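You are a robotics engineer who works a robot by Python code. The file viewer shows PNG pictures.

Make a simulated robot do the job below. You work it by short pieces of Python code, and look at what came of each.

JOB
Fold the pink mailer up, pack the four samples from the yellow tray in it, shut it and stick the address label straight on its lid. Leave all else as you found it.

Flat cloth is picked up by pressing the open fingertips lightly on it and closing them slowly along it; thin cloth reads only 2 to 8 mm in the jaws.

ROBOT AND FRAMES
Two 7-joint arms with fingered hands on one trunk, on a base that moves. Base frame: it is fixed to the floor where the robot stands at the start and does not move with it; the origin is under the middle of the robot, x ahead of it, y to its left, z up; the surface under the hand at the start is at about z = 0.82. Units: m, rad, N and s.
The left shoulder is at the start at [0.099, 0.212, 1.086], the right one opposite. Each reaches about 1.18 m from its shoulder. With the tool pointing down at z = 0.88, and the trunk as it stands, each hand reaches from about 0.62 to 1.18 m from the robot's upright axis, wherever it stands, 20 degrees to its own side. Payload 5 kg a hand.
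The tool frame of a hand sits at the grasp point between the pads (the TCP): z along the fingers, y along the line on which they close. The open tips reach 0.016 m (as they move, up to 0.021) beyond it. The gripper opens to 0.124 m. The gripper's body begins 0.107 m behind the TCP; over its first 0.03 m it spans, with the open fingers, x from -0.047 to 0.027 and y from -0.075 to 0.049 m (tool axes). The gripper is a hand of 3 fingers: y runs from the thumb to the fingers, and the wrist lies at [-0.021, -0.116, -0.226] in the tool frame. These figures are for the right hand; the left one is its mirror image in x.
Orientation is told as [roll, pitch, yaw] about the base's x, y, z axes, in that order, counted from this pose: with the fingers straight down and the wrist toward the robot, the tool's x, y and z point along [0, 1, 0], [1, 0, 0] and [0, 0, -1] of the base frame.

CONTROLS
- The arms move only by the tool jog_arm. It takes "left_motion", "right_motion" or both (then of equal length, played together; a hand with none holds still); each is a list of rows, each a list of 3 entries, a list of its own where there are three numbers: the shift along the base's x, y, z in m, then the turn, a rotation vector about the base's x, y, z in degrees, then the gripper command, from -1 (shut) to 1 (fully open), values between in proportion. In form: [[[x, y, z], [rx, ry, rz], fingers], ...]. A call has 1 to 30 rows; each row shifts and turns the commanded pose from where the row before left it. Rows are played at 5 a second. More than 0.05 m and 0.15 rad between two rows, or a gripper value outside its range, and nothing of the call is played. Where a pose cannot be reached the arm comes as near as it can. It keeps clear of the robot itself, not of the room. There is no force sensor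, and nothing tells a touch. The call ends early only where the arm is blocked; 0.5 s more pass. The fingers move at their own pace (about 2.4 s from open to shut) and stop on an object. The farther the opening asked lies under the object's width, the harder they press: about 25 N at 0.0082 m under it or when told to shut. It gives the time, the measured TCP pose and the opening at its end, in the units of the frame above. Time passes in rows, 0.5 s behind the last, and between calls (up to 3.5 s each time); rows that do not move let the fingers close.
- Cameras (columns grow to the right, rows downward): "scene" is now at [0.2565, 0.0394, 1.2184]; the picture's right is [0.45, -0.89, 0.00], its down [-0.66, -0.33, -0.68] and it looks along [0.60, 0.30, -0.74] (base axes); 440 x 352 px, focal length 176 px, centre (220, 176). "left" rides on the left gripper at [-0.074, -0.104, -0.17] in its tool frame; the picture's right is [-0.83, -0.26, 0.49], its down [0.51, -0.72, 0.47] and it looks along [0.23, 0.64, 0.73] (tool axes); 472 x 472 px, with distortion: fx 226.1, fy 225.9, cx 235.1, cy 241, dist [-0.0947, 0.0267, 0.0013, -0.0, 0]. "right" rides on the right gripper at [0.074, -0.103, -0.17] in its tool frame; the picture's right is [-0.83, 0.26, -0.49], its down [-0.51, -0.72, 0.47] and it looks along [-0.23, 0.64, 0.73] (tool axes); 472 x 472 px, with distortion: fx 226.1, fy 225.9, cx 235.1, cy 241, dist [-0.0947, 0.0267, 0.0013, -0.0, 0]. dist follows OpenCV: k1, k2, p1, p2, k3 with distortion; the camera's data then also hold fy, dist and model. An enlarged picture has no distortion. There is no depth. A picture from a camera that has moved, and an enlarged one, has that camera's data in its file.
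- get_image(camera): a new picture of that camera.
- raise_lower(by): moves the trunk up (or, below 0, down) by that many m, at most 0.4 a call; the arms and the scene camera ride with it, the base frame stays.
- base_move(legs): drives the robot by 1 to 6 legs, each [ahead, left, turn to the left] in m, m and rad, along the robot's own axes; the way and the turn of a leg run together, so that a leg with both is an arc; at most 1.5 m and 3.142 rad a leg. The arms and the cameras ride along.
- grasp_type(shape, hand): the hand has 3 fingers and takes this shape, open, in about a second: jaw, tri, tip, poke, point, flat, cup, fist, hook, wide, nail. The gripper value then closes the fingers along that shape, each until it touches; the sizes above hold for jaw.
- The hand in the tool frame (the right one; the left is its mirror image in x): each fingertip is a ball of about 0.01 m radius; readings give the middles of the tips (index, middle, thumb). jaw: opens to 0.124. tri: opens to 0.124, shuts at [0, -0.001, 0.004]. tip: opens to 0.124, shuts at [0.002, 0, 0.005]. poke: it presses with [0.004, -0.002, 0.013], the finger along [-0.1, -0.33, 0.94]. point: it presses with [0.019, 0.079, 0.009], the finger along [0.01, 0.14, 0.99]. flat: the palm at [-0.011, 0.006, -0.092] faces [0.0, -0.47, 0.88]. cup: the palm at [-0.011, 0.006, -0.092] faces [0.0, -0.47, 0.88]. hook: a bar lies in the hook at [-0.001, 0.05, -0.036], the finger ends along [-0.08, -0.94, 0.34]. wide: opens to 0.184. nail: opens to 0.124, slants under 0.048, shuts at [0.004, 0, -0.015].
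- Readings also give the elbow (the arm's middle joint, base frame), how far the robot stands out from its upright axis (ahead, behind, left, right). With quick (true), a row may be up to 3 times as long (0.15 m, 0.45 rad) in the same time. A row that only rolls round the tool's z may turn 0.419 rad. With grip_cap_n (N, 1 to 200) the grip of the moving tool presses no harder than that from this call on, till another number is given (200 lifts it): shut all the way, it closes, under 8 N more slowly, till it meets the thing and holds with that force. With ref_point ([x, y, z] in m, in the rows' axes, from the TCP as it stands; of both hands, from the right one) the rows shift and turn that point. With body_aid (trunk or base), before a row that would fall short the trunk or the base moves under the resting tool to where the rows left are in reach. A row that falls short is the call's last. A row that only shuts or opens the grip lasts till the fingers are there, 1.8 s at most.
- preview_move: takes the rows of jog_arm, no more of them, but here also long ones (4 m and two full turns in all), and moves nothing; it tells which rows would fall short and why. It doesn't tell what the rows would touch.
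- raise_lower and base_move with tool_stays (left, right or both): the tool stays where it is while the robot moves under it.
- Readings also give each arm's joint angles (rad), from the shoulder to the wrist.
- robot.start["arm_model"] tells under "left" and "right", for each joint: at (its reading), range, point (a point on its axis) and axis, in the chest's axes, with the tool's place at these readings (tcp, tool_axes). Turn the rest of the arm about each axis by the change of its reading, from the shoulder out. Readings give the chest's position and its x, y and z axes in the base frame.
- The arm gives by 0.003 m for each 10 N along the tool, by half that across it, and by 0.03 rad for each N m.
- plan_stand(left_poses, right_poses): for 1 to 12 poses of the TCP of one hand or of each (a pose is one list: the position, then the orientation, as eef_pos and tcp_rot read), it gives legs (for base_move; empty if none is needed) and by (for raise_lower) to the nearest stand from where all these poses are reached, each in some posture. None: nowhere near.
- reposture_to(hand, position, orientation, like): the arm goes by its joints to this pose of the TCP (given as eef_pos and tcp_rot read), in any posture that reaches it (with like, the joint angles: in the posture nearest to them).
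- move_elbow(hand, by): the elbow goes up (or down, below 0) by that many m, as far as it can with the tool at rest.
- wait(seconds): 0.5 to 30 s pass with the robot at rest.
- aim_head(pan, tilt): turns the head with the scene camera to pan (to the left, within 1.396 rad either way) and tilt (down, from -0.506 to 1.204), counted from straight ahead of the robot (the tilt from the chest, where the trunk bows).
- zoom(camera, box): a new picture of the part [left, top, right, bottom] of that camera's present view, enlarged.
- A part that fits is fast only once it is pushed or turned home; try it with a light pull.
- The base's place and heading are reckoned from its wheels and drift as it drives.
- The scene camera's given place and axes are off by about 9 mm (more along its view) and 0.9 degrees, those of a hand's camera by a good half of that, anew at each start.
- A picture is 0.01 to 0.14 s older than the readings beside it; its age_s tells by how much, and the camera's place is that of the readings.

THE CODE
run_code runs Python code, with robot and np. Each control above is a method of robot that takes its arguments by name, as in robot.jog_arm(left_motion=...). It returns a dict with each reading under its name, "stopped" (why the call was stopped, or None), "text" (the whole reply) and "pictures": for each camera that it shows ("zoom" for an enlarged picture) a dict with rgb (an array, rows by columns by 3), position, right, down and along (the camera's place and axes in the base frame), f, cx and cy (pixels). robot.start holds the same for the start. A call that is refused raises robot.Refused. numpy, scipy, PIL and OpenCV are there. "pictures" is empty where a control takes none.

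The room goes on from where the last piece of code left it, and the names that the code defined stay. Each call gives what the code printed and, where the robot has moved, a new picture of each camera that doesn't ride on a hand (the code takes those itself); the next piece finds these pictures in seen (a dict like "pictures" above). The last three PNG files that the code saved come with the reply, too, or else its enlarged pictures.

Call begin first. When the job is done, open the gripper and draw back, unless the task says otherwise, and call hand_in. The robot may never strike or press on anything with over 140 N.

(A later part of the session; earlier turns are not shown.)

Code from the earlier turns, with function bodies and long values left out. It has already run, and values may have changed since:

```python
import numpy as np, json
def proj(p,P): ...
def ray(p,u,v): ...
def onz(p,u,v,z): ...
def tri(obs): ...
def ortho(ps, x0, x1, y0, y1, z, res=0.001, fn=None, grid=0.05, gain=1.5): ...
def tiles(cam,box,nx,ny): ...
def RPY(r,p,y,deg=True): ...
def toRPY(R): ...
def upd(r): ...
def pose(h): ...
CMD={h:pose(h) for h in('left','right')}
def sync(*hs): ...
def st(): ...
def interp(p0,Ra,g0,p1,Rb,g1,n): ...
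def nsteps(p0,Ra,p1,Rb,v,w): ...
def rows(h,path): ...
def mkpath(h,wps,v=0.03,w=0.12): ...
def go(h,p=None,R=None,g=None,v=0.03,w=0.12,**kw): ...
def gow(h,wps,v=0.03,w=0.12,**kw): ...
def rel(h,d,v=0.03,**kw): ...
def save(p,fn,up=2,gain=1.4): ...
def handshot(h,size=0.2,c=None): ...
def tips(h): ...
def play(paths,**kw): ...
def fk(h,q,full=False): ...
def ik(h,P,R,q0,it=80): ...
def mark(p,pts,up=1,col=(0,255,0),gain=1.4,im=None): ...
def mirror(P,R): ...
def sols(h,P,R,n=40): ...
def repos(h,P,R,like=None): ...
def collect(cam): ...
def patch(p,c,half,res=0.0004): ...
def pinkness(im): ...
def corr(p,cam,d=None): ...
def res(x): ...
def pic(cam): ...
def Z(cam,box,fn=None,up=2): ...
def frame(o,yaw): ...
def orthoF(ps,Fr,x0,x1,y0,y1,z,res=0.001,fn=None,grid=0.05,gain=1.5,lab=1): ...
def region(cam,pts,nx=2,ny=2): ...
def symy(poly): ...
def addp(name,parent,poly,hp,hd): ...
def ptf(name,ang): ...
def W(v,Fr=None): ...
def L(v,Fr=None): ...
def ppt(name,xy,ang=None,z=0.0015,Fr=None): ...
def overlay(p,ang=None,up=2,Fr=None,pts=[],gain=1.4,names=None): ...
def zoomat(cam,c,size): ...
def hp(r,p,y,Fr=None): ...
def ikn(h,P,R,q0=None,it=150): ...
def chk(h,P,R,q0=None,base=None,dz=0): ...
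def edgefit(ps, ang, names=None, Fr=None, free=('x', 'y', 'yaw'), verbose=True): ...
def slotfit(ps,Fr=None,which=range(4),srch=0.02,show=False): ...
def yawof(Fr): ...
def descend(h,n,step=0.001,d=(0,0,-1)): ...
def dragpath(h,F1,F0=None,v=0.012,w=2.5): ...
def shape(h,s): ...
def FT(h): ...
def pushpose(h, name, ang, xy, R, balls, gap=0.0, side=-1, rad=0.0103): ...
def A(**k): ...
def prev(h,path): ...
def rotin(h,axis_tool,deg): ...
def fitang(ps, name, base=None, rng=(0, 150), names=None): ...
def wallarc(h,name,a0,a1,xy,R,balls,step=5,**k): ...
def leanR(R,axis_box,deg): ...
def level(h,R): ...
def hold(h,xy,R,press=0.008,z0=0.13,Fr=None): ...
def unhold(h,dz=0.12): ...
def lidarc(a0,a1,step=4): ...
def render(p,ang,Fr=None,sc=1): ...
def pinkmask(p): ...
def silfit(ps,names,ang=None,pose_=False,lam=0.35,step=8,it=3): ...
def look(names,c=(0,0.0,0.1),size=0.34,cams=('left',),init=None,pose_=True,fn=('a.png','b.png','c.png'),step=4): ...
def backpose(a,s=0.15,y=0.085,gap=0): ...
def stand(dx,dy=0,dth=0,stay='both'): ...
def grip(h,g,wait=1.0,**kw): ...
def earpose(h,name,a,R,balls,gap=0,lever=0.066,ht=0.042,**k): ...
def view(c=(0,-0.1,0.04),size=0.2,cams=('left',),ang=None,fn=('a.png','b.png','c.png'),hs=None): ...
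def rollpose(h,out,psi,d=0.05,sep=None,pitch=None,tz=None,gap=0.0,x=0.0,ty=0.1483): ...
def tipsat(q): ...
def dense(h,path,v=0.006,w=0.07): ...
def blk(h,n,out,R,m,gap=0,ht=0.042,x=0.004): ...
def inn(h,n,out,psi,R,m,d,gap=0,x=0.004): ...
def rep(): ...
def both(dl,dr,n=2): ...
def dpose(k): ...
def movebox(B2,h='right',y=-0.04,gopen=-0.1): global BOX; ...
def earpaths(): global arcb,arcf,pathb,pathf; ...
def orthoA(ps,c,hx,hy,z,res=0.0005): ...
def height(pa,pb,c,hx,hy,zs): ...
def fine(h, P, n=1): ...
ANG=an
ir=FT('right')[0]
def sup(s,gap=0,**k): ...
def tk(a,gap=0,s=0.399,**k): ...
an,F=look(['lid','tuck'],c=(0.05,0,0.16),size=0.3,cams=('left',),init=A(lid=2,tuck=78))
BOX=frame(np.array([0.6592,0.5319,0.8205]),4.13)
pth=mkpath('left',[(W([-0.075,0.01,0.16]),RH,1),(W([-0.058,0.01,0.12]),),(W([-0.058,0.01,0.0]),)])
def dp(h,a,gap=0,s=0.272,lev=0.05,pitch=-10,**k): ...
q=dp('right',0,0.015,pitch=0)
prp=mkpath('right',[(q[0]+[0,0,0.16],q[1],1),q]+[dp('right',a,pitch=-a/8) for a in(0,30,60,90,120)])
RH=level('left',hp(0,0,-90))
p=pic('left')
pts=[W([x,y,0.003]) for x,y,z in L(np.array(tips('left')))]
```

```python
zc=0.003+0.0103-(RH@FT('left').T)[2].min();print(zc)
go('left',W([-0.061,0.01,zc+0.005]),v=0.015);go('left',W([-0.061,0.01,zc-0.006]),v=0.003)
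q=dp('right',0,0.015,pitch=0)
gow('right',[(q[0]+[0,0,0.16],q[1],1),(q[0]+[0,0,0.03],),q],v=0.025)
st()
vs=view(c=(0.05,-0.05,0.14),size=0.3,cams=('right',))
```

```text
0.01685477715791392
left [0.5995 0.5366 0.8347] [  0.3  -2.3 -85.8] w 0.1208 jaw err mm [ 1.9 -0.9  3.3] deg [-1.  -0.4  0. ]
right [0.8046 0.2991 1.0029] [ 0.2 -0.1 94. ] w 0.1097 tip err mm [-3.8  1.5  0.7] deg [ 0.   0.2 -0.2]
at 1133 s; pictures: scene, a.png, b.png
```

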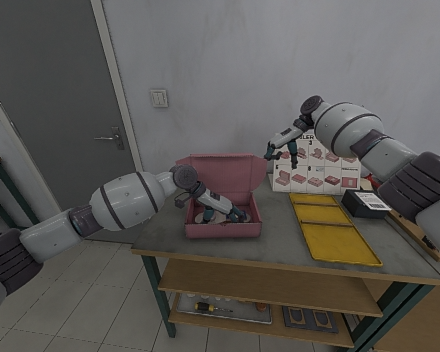

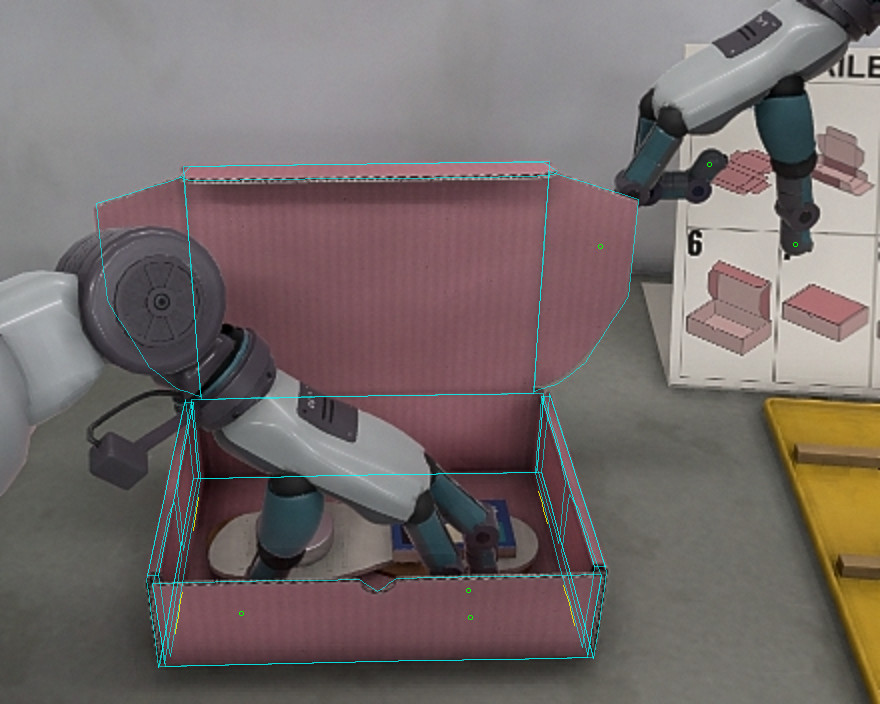

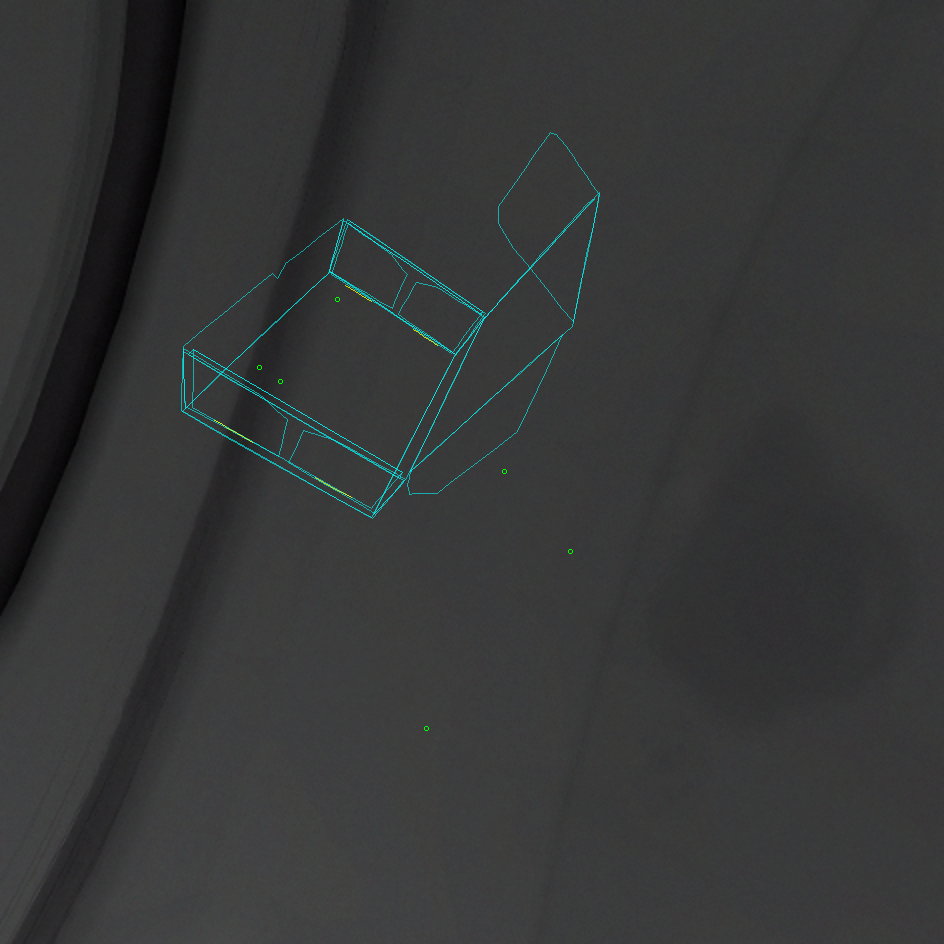

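```python
def dl(a,m=9): return -3.5+m*min(1,max(a,0)/25)*np.cos(np.radians(a))
play({'right':[dp('right',0,0.007,pitch=0)]+[dp('right',a,pitch=-a/10,lid=dl(a)) for a in np.arange(0,51,5)]})
an,F=look(['lid','dustR','tuck'],c=(0.05,-0.03,0.15),size=0.3,cams=(),init=A(lid=3,dustR=45),pose_=False)
st()
```

```text
{'lid': 14.5, 'dustR': 20.0, 'tuck': 81.0} 
left [0.5998 0.5358 0.8362] [  0.3  -1.7 -86.2] w 0.1156 jaw err mm [ 2.2 -1.7  4.8] deg [-0.3 -0.3 -0.3]
right [0.739  0.3027 1.0011] [-0.1 -5.2 93.6] w 0.106 tip err mm [-0.8  1.2  2.1] deg [ 0.2 -0.  -0.5]
at 1139 s; pictures: scene, a.png
```

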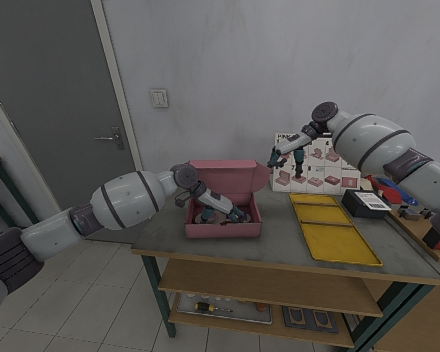

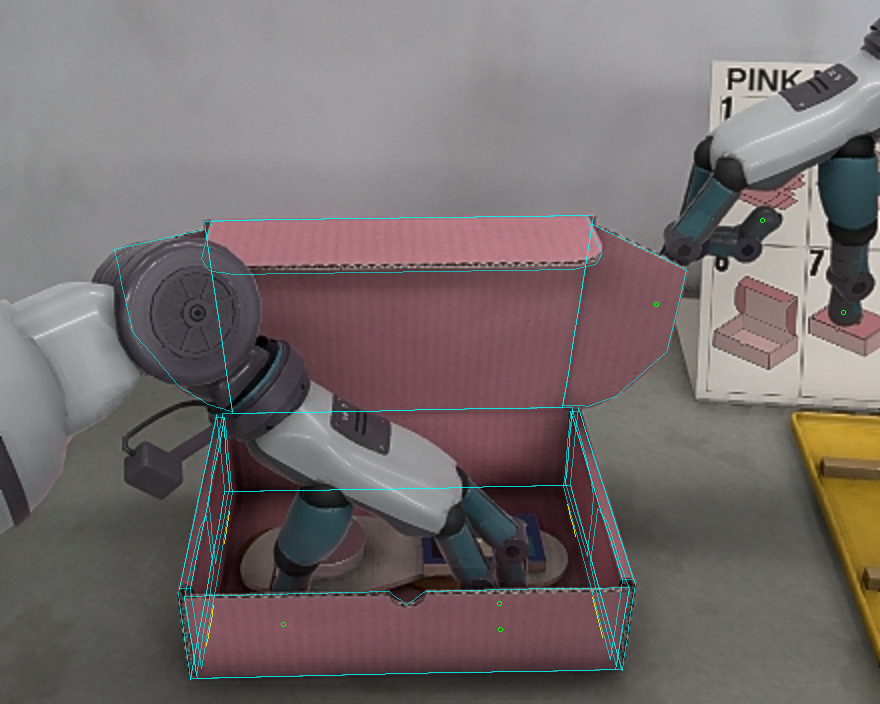

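```python
print(L(CMD['right'][0]+CMD['right'][1]@ir))
for s_ in (0.272,0.28):
  for lv in (0.045,0.05):
    q=dp('right',22,pitch=-5,lid=14.5,s=s_,lev=lv);print(s_,lv,L(q[0]+q[1]@ir))
def dl(a,m=20): return -3.5+m*np.cos(np.radians(a))
play({'right':[dp('right',a,pitch=-5-(a-20)/12,lid=dl(a),s=0.277,lev=0.047) for a in np.arange(25,66,5)]})
an,F=look(['lid','dustR','tuck'],c=(0.05,-0.03,0.15),size=0.3,cams=(),init=A(lid=8,dustR=55),pose_=False)
st()
```

```text
[ 0.0633 -0.1662  0.1813]
0.272 0.045 [ 0.0656 -0.1711  0.1776]
0.272 0.05 [ 0.0638 -0.1758  0.1772]
0.28 0.045 [ 0.0639 -0.1711  0.1854]
0.28 0.05 [ 0.0621 -0.1758  0.185 ]
{'lid': 14.5, 'dustR': 41.5, 'tuck': 81.0} 
left [0.5995 0.5356 0.8363] [  0.   -1.5 -86.3] w 0.1126 jaw err mm [ 1.9 -1.9  4.9] deg [-0.2 -0.  -0.4]
right [0.7253 0.3114 0.9983] [-0.1 -8.7 93.7] w 0.1066 tip err mm [-1.7 -0.2  0.7] deg [-0.1 -0.1 -0.4]
at 1143 s; pictures: scene, a.png
```

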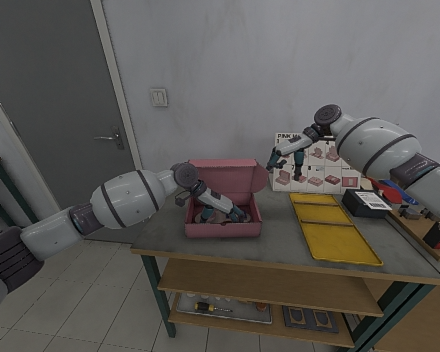

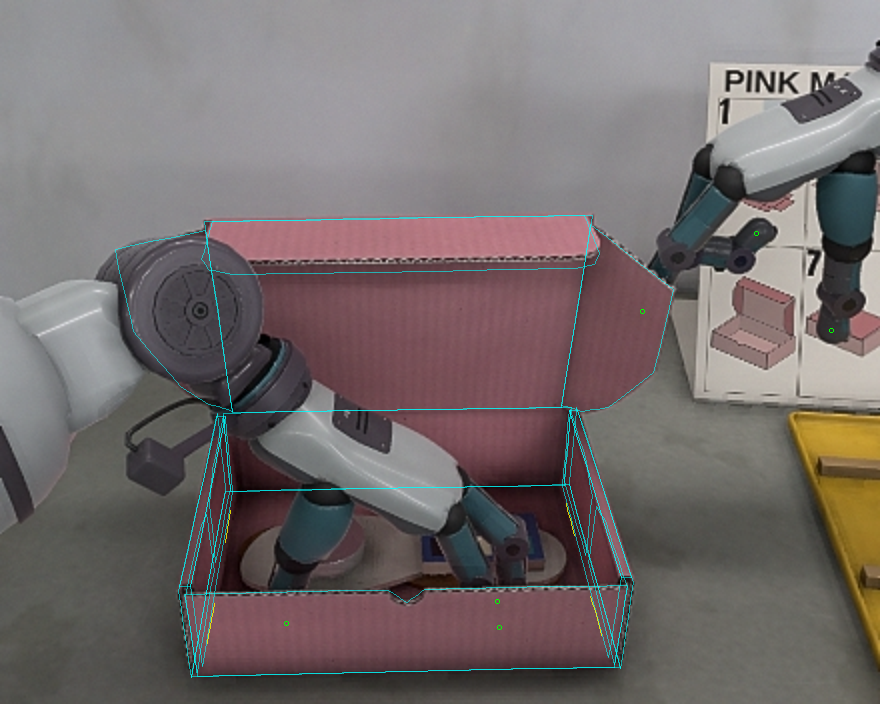

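```python
print(L(np.array(tips('right'))[0]))
def dl(a): return np.interp(a,[40,60,90,120],[13,10,2,-2])
for a in (45,60,75,90,105,120):
    q=dp('right',a,pitch=-9,lid=dl(a),s=0.277,lev=0.047);print(a,L(q[0]+q[1]@ir))
play({'right':[dp('right',a,pitch=-9,lid=dl(a),s=0.277,lev=0.047) for a in np.arange(65,96,5)]})
an,F=look(['lid','dustR','tuck'],c=(0.05,-0.03,0.15),size=0.3,cams=('left',),init=A(lid=4,dustR=88),pose_=False)
st()
```

```text
[ 0.0498 -0.1638  0.182 ]
45 [ 0.0501 -0.1666  0.1802]
60 [ 0.0445 -0.1587  0.1805]
75 [ 0.0445 -0.1486  0.1832]
90 [ 0.0475 -0.1368  0.1865]
105 [ 0.05   -0.1242  0.1881]
120 [ 0.0559 -0.1117  0.1894]
{'lid': 8.5, 'dustR': 81.5, 'tuck': 74.0} 
left [0.5994 0.5361 0.8364] [  0.3  -1.5 -86. ] w 0.1127 jaw err mm [ 1.8 -1.4  5. ] deg [-0.2 -0.3 -0.1]
right [0.72   0.3337 1.0003] [-0.1 -8.8 94.2] w 0.1078 tip err mm [-2.1 -0.5  0.4] deg [-0.2 -0.1  0. ]
at 1148 s; pictures: scene, a.png, b.png
```

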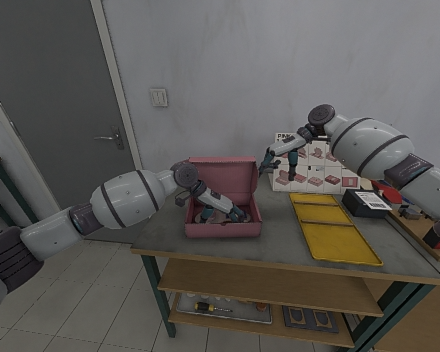

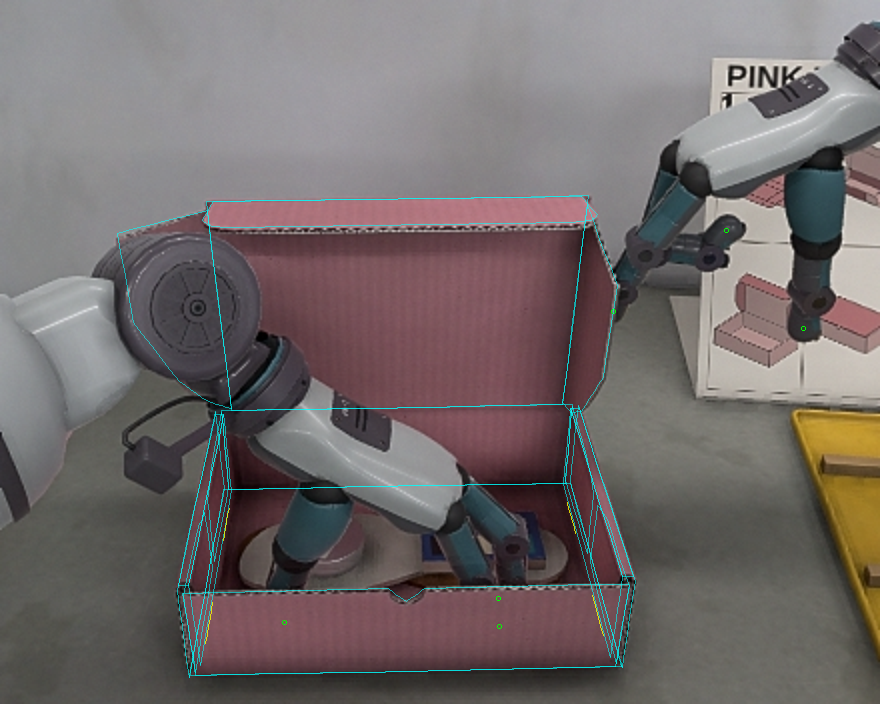

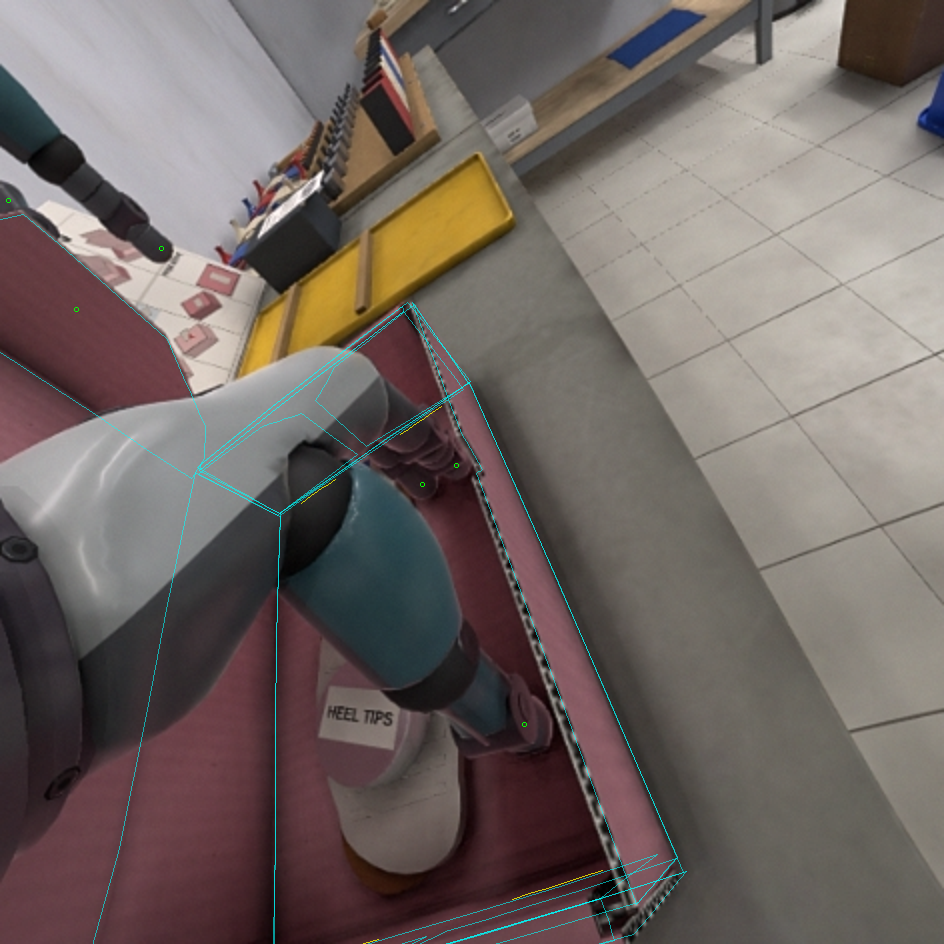

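```python
def dl(a): return np.interp(a,[90,130],[5,0])
play({'right':[dp('right',a,pitch=-9-(a-95)/6,lid=dl(a),s=0.274,lev=0.046) for a in np.arange(99,128,4)]})
an,F=look(['lid','dustR','tuck'],c=(0.05,-0.03,0.15),size=0.3,cams=('left',),init=A(lid=2,dustR=118,tuck=74),pose_=False)
st();print(L(np.array(tips('right'))[0]))
```

```text
{'lid': 1.0, 'dustR': 120.0, 'tuck': 76.5} 
left [0.5997 0.5363 0.8364] [  0.3  -1.5 -85.9] w 0.1126 jaw err mm [ 2.1 -1.2  5. ] deg [-0.2 -0.3 -0. ]
right [0.724  0.3623 0.99  ] [  0.1 -14.6  93.9] w 0.1057 tip err mm [-2.   0.8 -1.2] deg [ 0.2  0.1 -0.2]
[ 0.0505 -0.1155  0.1794]
at 1152 s; pictures: scene, a.png, b.png
```

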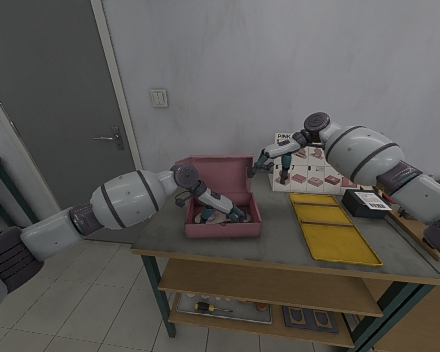

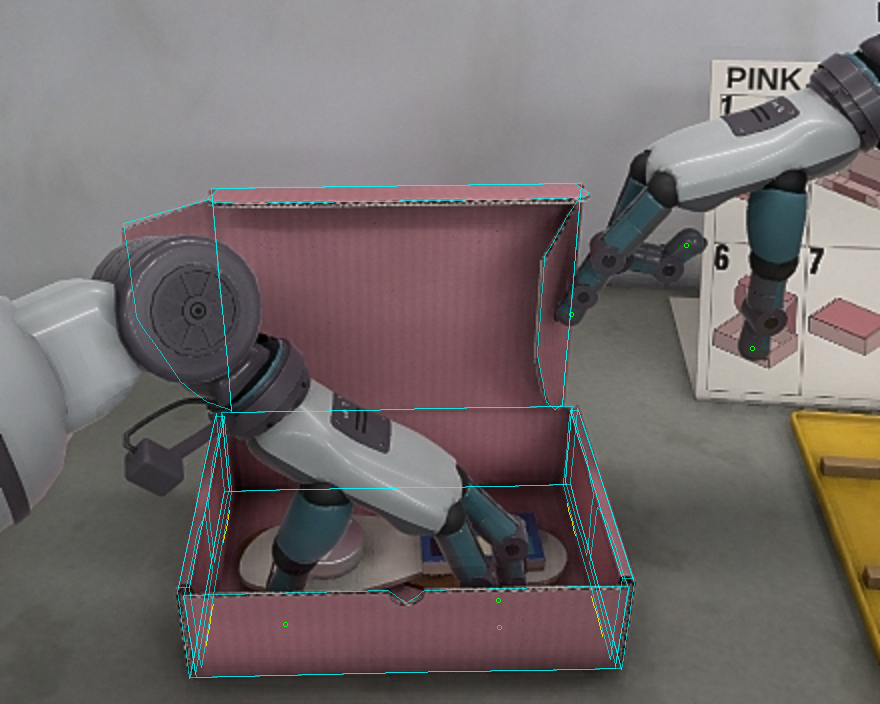

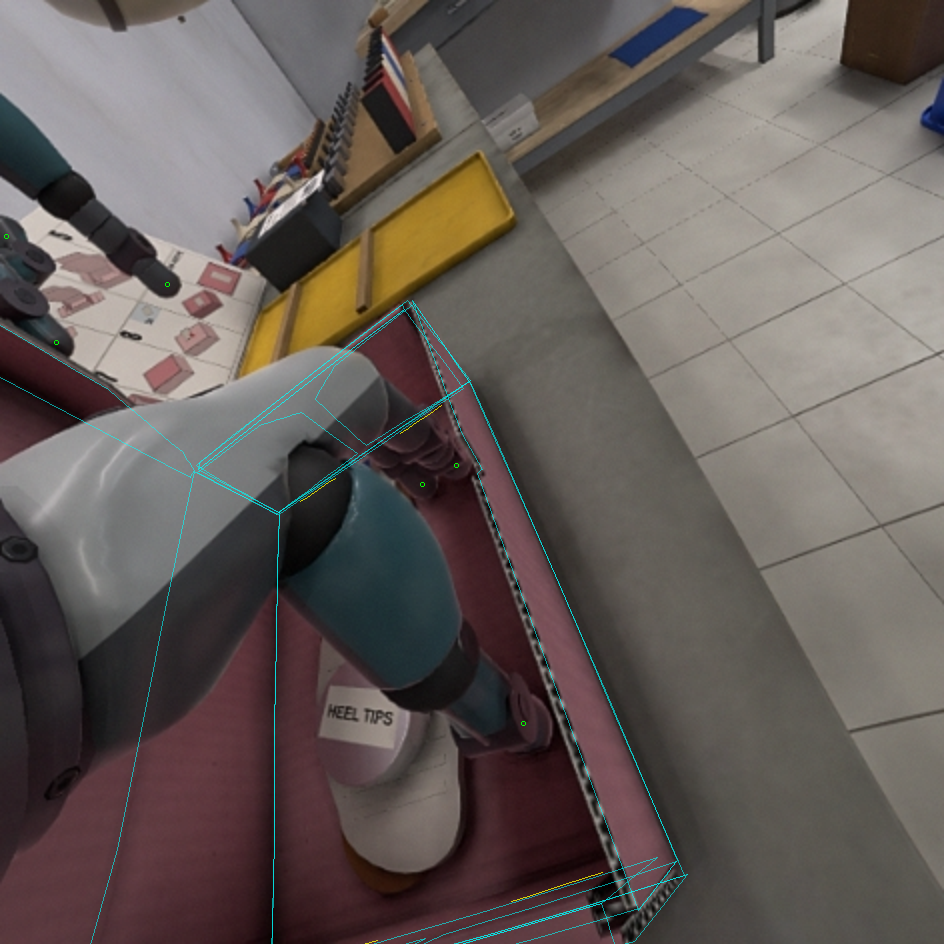

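```python
go('right',CMD['right'][0]+BOX[1]@np.array([-0.003,-0.05,0.0]),v=0.008)
upd(robot.wait(seconds=2))
an,F=look(['lid','dustR','tuck'],c=(0.05,-0.03,0.15),size=0.3,cams=('left',),init=A(lid=2,dustR=88,tuck=76),pose_=False)
```

```text
{'lid': 1.5, 'dustR': 89.0, 'tuck': 75.0}
at 1159 s; pictures: scene, a.png, b.png
```

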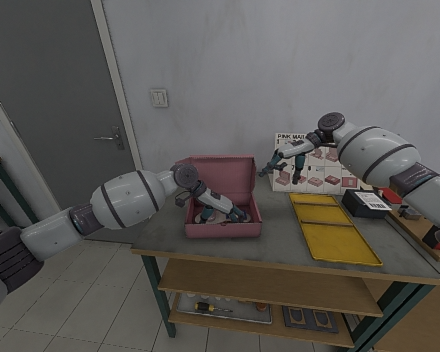

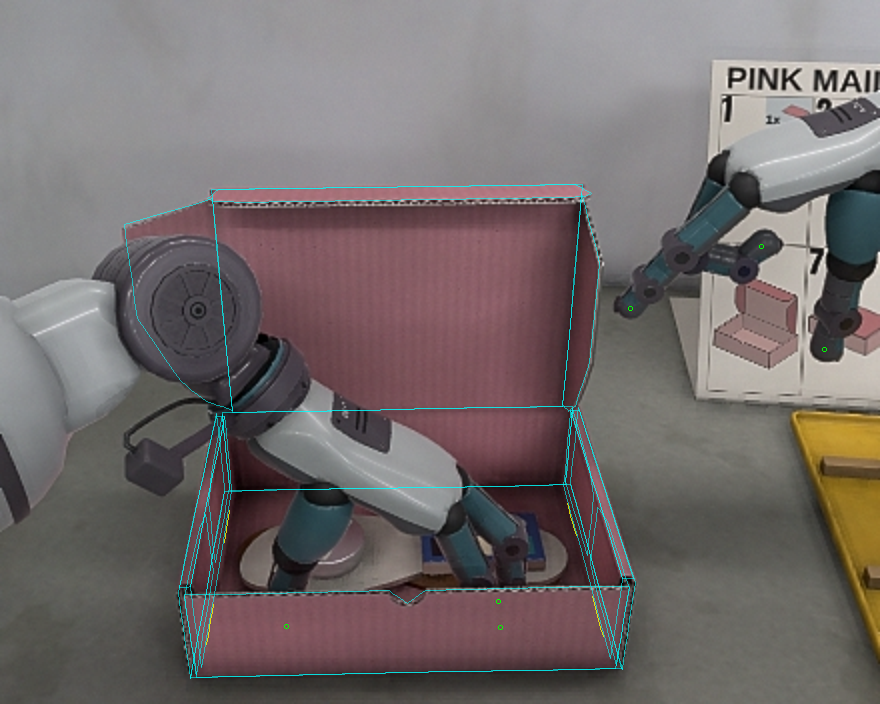

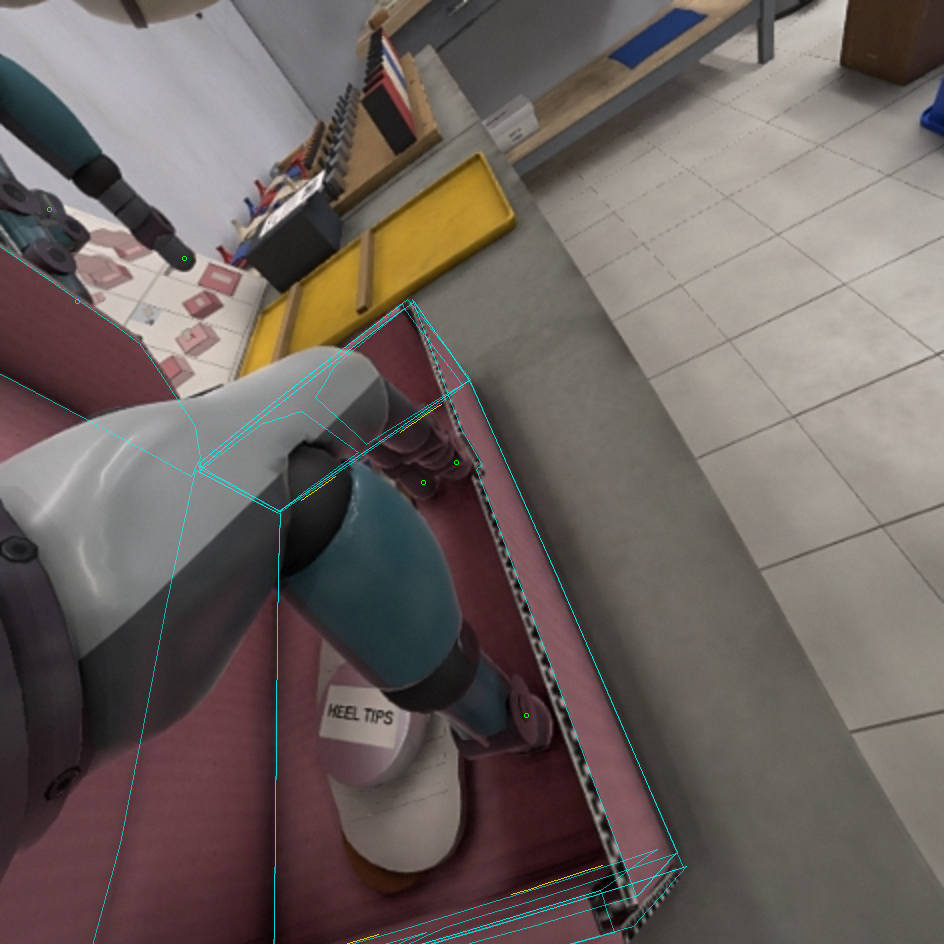

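```python
ANG.update(lid=1,dustR=88,tuck=75)
rel('left',[0,0,0.012],v=0.004)
gow('left',[(W([-0.063,0.01,0.11]),),(W([-0.12,0.10,0.16]),),(W([-0.10,0.28,0.22]),hp(0,0,-90))],v=0.03)
shape('left','tip')
gow('right',[(W([0.0,-0.26,0.20]),hp(0,0,88)),(W([-0.10,-0.2,0.19]),hp(0,0,86))],v=0.03)
shape('right','jaw');upd(robot.wait(seconds=1.5))
RH=level('right',leanR(hp(0,0,86),[0,1,0],-2))
print(toRPY(BOX[1].T@RH),(BOX[1].T@RH@FT('right').T).T,BOX[1].T@RH@np.array([-0.021,-0.116,-0.226]))
pth=mkpath('right',[(W([-0.075,-0.01,0.16]),RH,1),(W([-0.06,-0.01,0.11]),),(W([-0.06,-0.01,0.01]),)])
print(prev('right',pth))
il=FT('left')[0];print(FT('left'))
an,F=look(['lid','dustR','dustL','tuck'],c=(0.05,0,0.15),size=0.3,cams=('left',));print(F[0],yawof(F))
```

```text
[-0.0348 -0.0194  1.501 ] [[-0.0038  0.067  -0.0035]
 [ 0.0208  0.0714 -0.0029]
 [-0.0051 -0.0719 -0.0035]] [ 0.0047 -0.121   0.2243]
every row is in reach
[[-0.0007  0.0712  0.0037]
 [ 0.0128 -0.0041 -0.0564]
 [-0.0002 -0.0724  0.0012]]
{'lid': 2.5, 'dustR': 90.0, 'dustL': 1.5, 'tuck': 72.0} (array([0.6592, 0.5319, 0.8205]), np.float64(3.73))
[0.6592 0.5319 0.8205] 3.73
at 1172 s; pictures: scene, a.png, b.png
```

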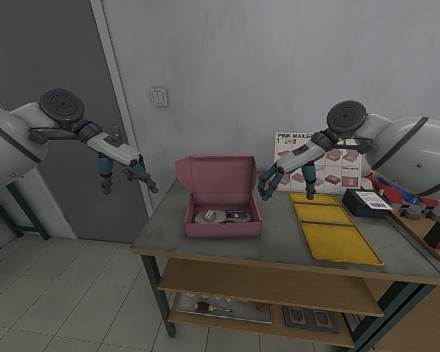

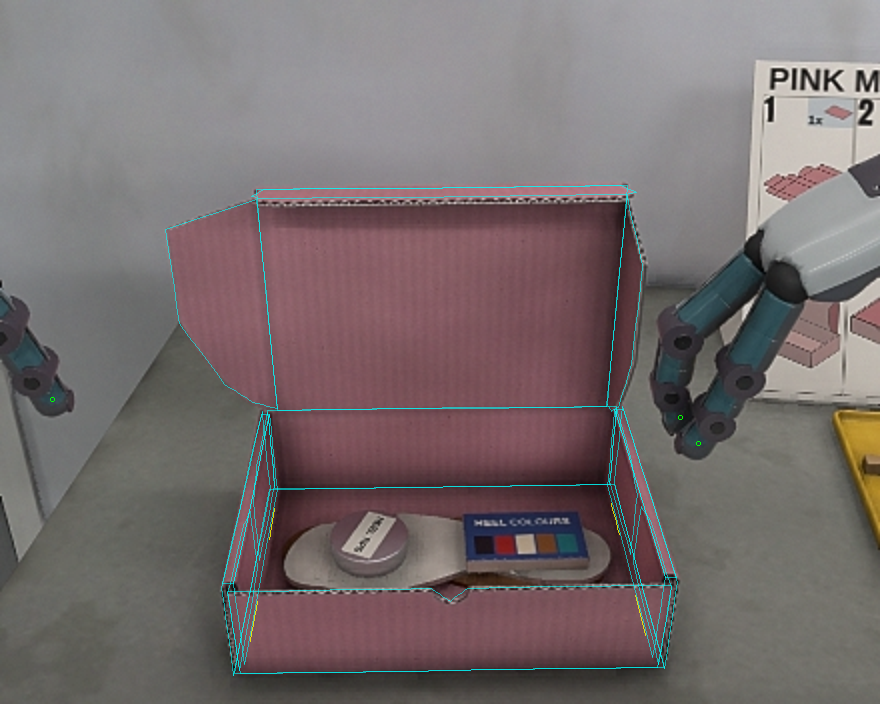

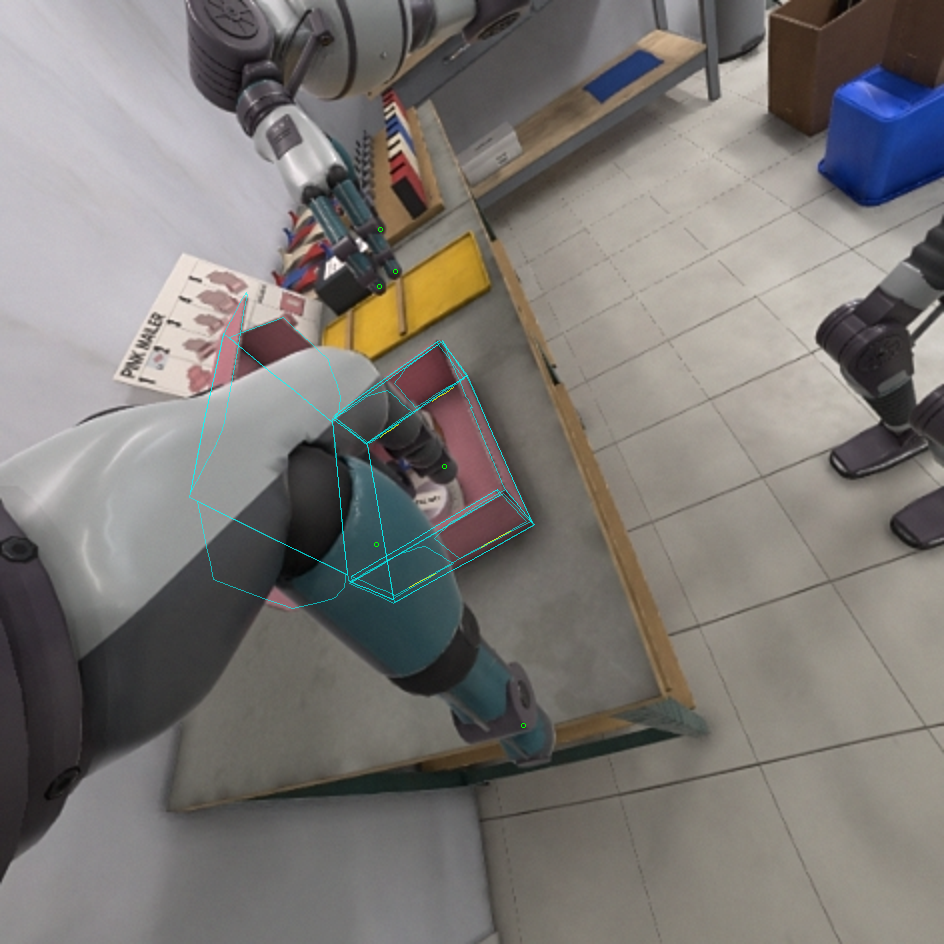

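```python
ANG.update(lid=2,dustR=88,dustL=-2,tuck=73)
zc=0.003+0.0103-(RH@FT('right').T)[2].min();print(zc)
gow('right',[(W([-0.08,-0.01,0.16]),RH,1),(W([-0.065,-0.01,0.11]),),(W([-0.065,-0.01,0.04]),)],v=0.025)
go('right',W([-0.065,-0.01,zc+0.005]),v=0.012);go('right',W([-0.065,-0.01,zc-0.006]),v=0.003)
q=dp('left',-2,0.018,pitch=0,s=0.275)
pth=mkpath('left',[(q[0]+BOX[1]@np.array([-0.1,0.07,0.02]),q[1],1),(q[0]+BOX[1]@np.array([0,0.06,0.0]),),q],v=0.025)
print(prev('left',pth+[dp('left',a,pitch=-a/9) for a in(0,30,60,90,120)]))
play({'left':pth})
st();print(L(np.array(tips('right'))),L(np.array(tips('left'))))
vs=view(c=(0.05,0.05,0.14),size=0.3,cams=('left',))
```

```text
0.016804886534166792
every row is in reach
left [0.7687 0.7827 1.008 ] [  0.1  -0.1 -86.2] w 0.1159 tip err mm [ 0.8 -1.  -0.3] deg [-0.  -0.1 -0.3]
right [0.595  0.5184 0.8358] [-2.2 -1.4 90.1] w 0.1143 jaw err mm [-0.1  1.2  4.5] deg [ 0.3 -0.2 -0. ]
[[-0.0695  0.0599  0.0115]
 [-0.043   0.0617  0.0125]
 [-0.0708 -0.0777  0.012 ]] [[0.1262 0.1711 0.1839]
 [0.14   0.2464 0.2439]
 [0.1275 0.3147 0.1862]]
at 1185 s; pictures: scene, a.png, b.png
```

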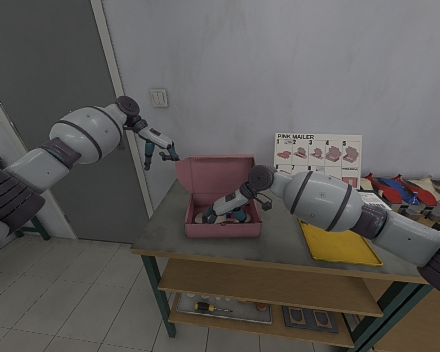

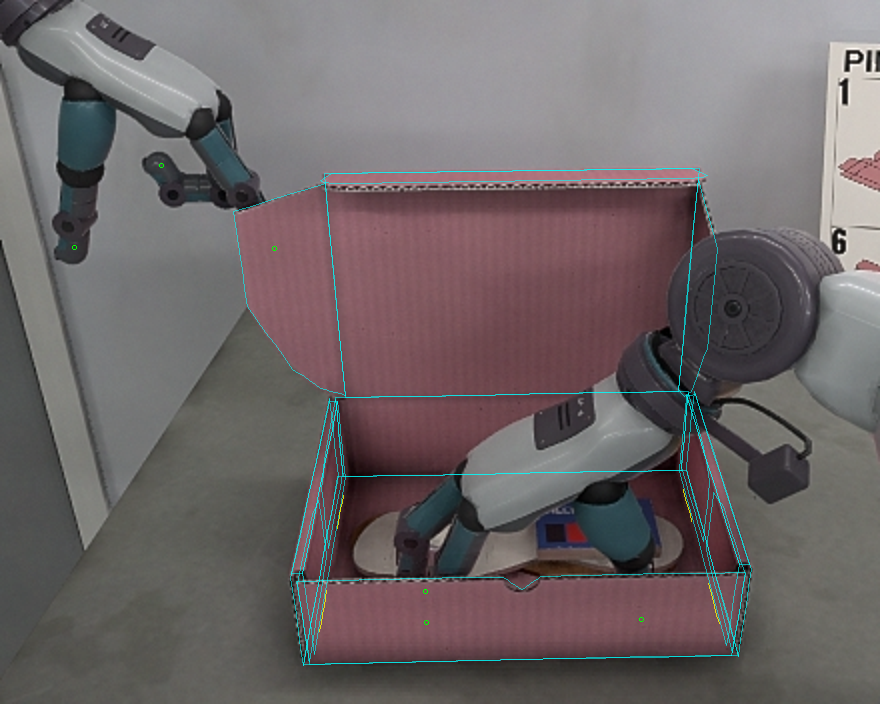

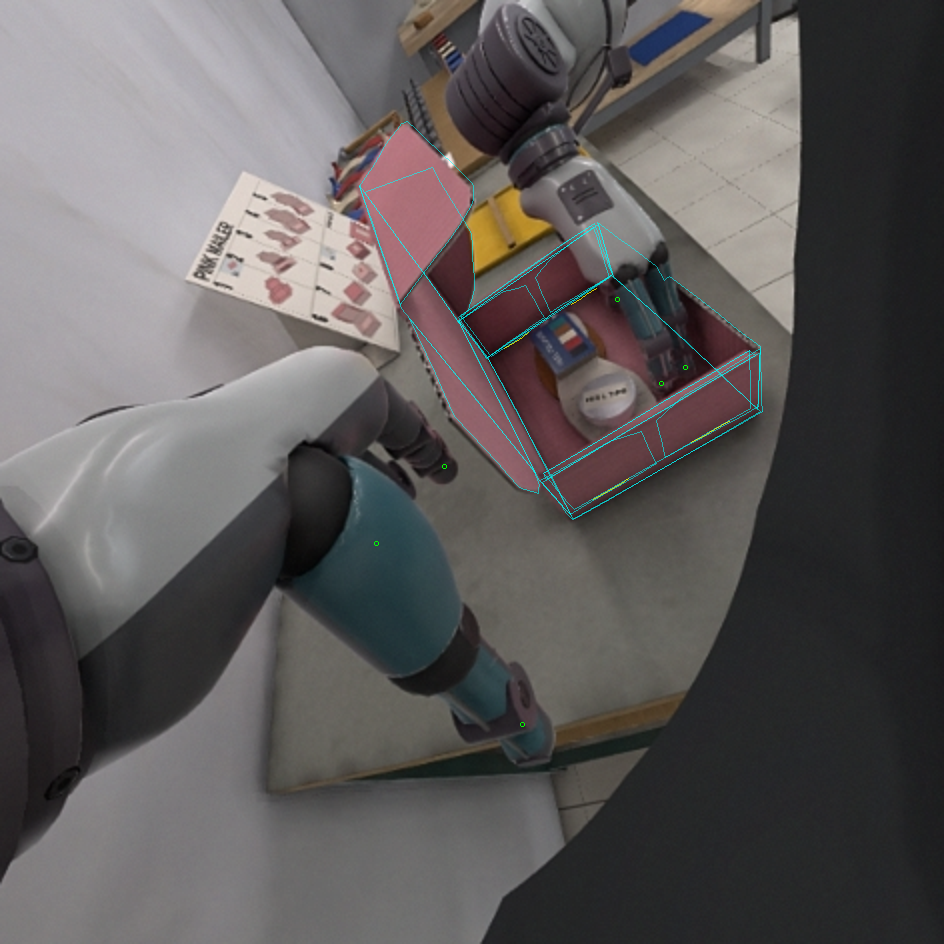

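```python
def dl(a): return np.interp(a,[-2,10,20,30,45,60,75,90,130],[2,10,16,17,16,14,11,8,3])
def lv(a): return np.interp(a,[0,60,100],[0.054,0.05,0.047])
play({'left':[dp('left',-2,0.009,pitch=0,s=0.275,lev=0.054)]+[dp('left',a,pitch=-a/9,lid=dl(a),s=0.275,lev=lv(a)) for a in np.r_[np.arange(-2,20,3),np.arange(22,70,5)]]})
an,F=look(['lid','dustL','tuck'],c=(0.05,0.04,0.15),size=0.3,cams=('left',),init=A(lid=14,dustL=55),pose_=False)
st();print(L(np.array(tips('left'))[0]))
```

```text
{'lid': 12.0, 'dustL': 59.0, 'tuck': 73.0} 
left [0.6808 0.758  0.9888] [  0.2  -7.4 -86.1] w 0.1096 tip err mm [ 3.3 -0.2 -1. ] deg [ 0.  -0.2 -0.2]
right [0.5952 0.5184 0.8359] [-2.2 -1.4 90. ] w 0.1125 jaw err mm [0.1 1.2 4.6] deg [ 0.3 -0.2 -0.1]
[0.0365 0.164  0.1696]
at 1192 s; pictures: scene, a.png, b.png
```

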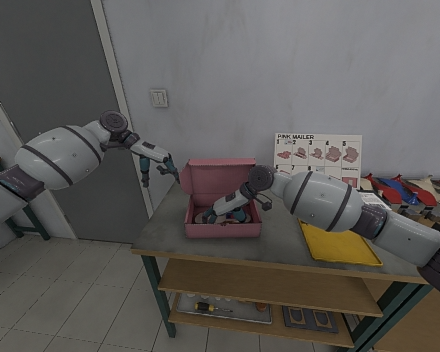

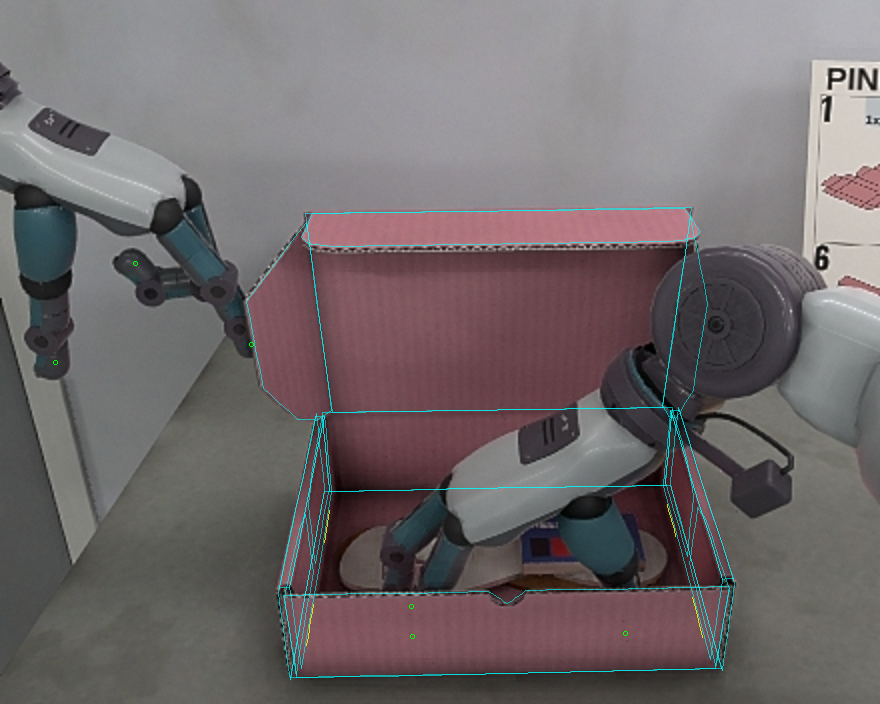

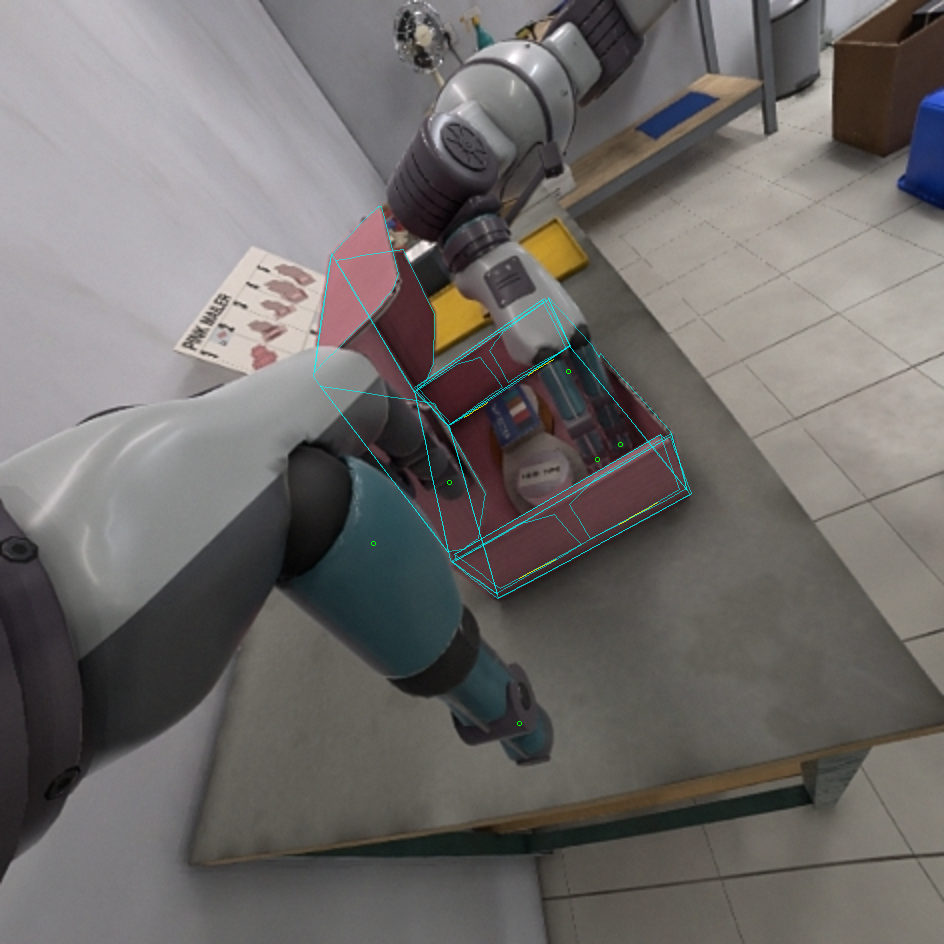

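```python
def dl(a): return np.interp(a,[67,90,130],[12,7,2])
play({'left':[dp('left',a,pitch=-a/9,lid=dl(a),s=0.275,lev=lv(a)) for a in np.arange(71,128,4)]})
an,F=look(['lid','dustL','tuck'],c=(0.05,0.04,0.15),size=0.3,cams=('left',),init=A(lid=3,dustL=118),pose_=False)
st();print(L(np.array(tips('left'))[0]))
```

```text
{'lid': 3.0, 'dustL': 118.0, 'tuck': 65.0} 
left [0.6969 0.7092 0.9902] [  0.1 -13.8 -85.9] w 0.1099 tip err mm [ 0.7 -0.1 -0.7] deg [ 0.4 -0.1 -0. ]
right [0.5952 0.5188 0.8358] [-2.1 -1.2 90.1] w 0.1124 jaw err mm [0.1 1.6 4.5] deg [ 0.1 -0.1 -0.1]
[0.0492 0.1147 0.1776]
at 1198 s; pictures: scene, a.png, b.png
```

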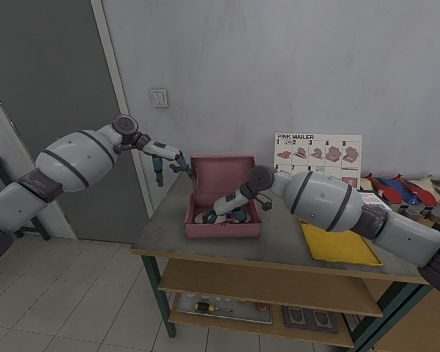

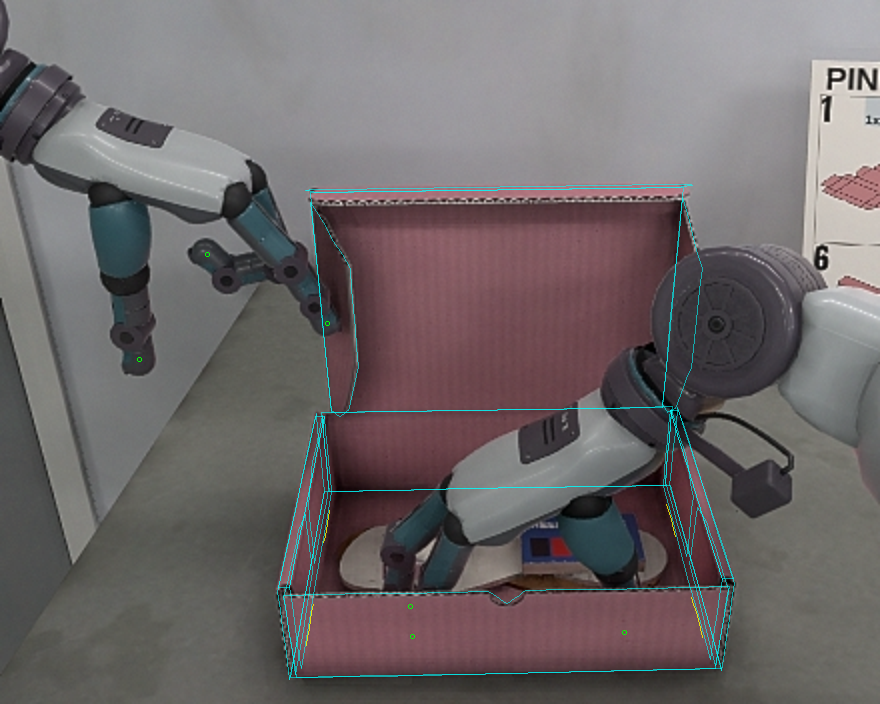

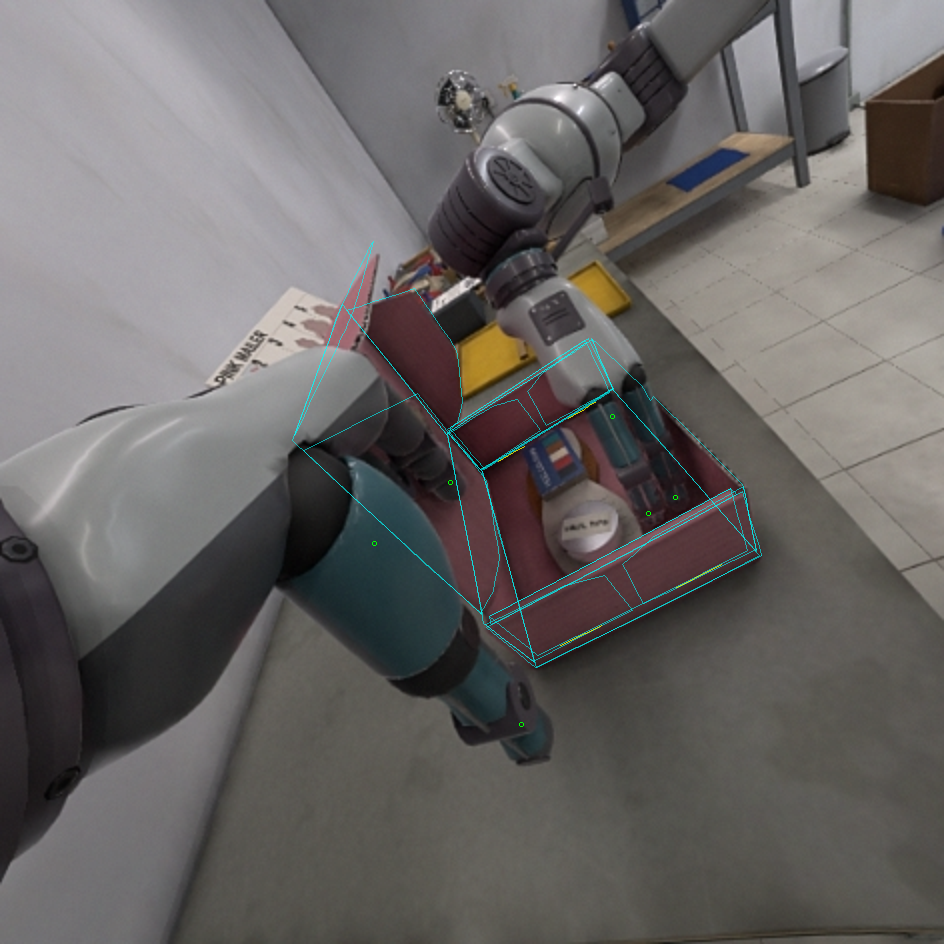

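```python
play({'left':[dp('left',130,pitch=-14,lid=2,s=0.275,lev=0.047)]})
go('left',CMD['left'][0]+BOX[1]@np.array([-0.003,0.055,0.0]),v=0.008)
go('left',W([-0.02,0.30,0.20]),hp(0,0,-75))
rel('right',[0,0,0.012],v=0.004)
gow('right',[(W([-0.068,-0.01,0.11]),),(W([-0.14,-0.10,0.15]),),(W([-0.17,-0.24,0.17]),hp(0,0,60))],v=0.03)
an,F=look(['lid','dustR','dustL','tuck'],c=(0.05,0,0.15),size=0.3,cams=('left','right'),init=A(lid=3,dustL=88,tuck=73));print(F[0],yawof(F))
```

```text
{'lid': 2.0, 'dustR': 89.0, 'dustL': 89.0, 'tuck': 76.5} (array([0.6597, 0.5319, 0.8205]), np.float64(4.13))
[0.6597 0.5319 0.8205] 4.13
at 1210 s; pictures: scene, a.png, b.png, c.png
```

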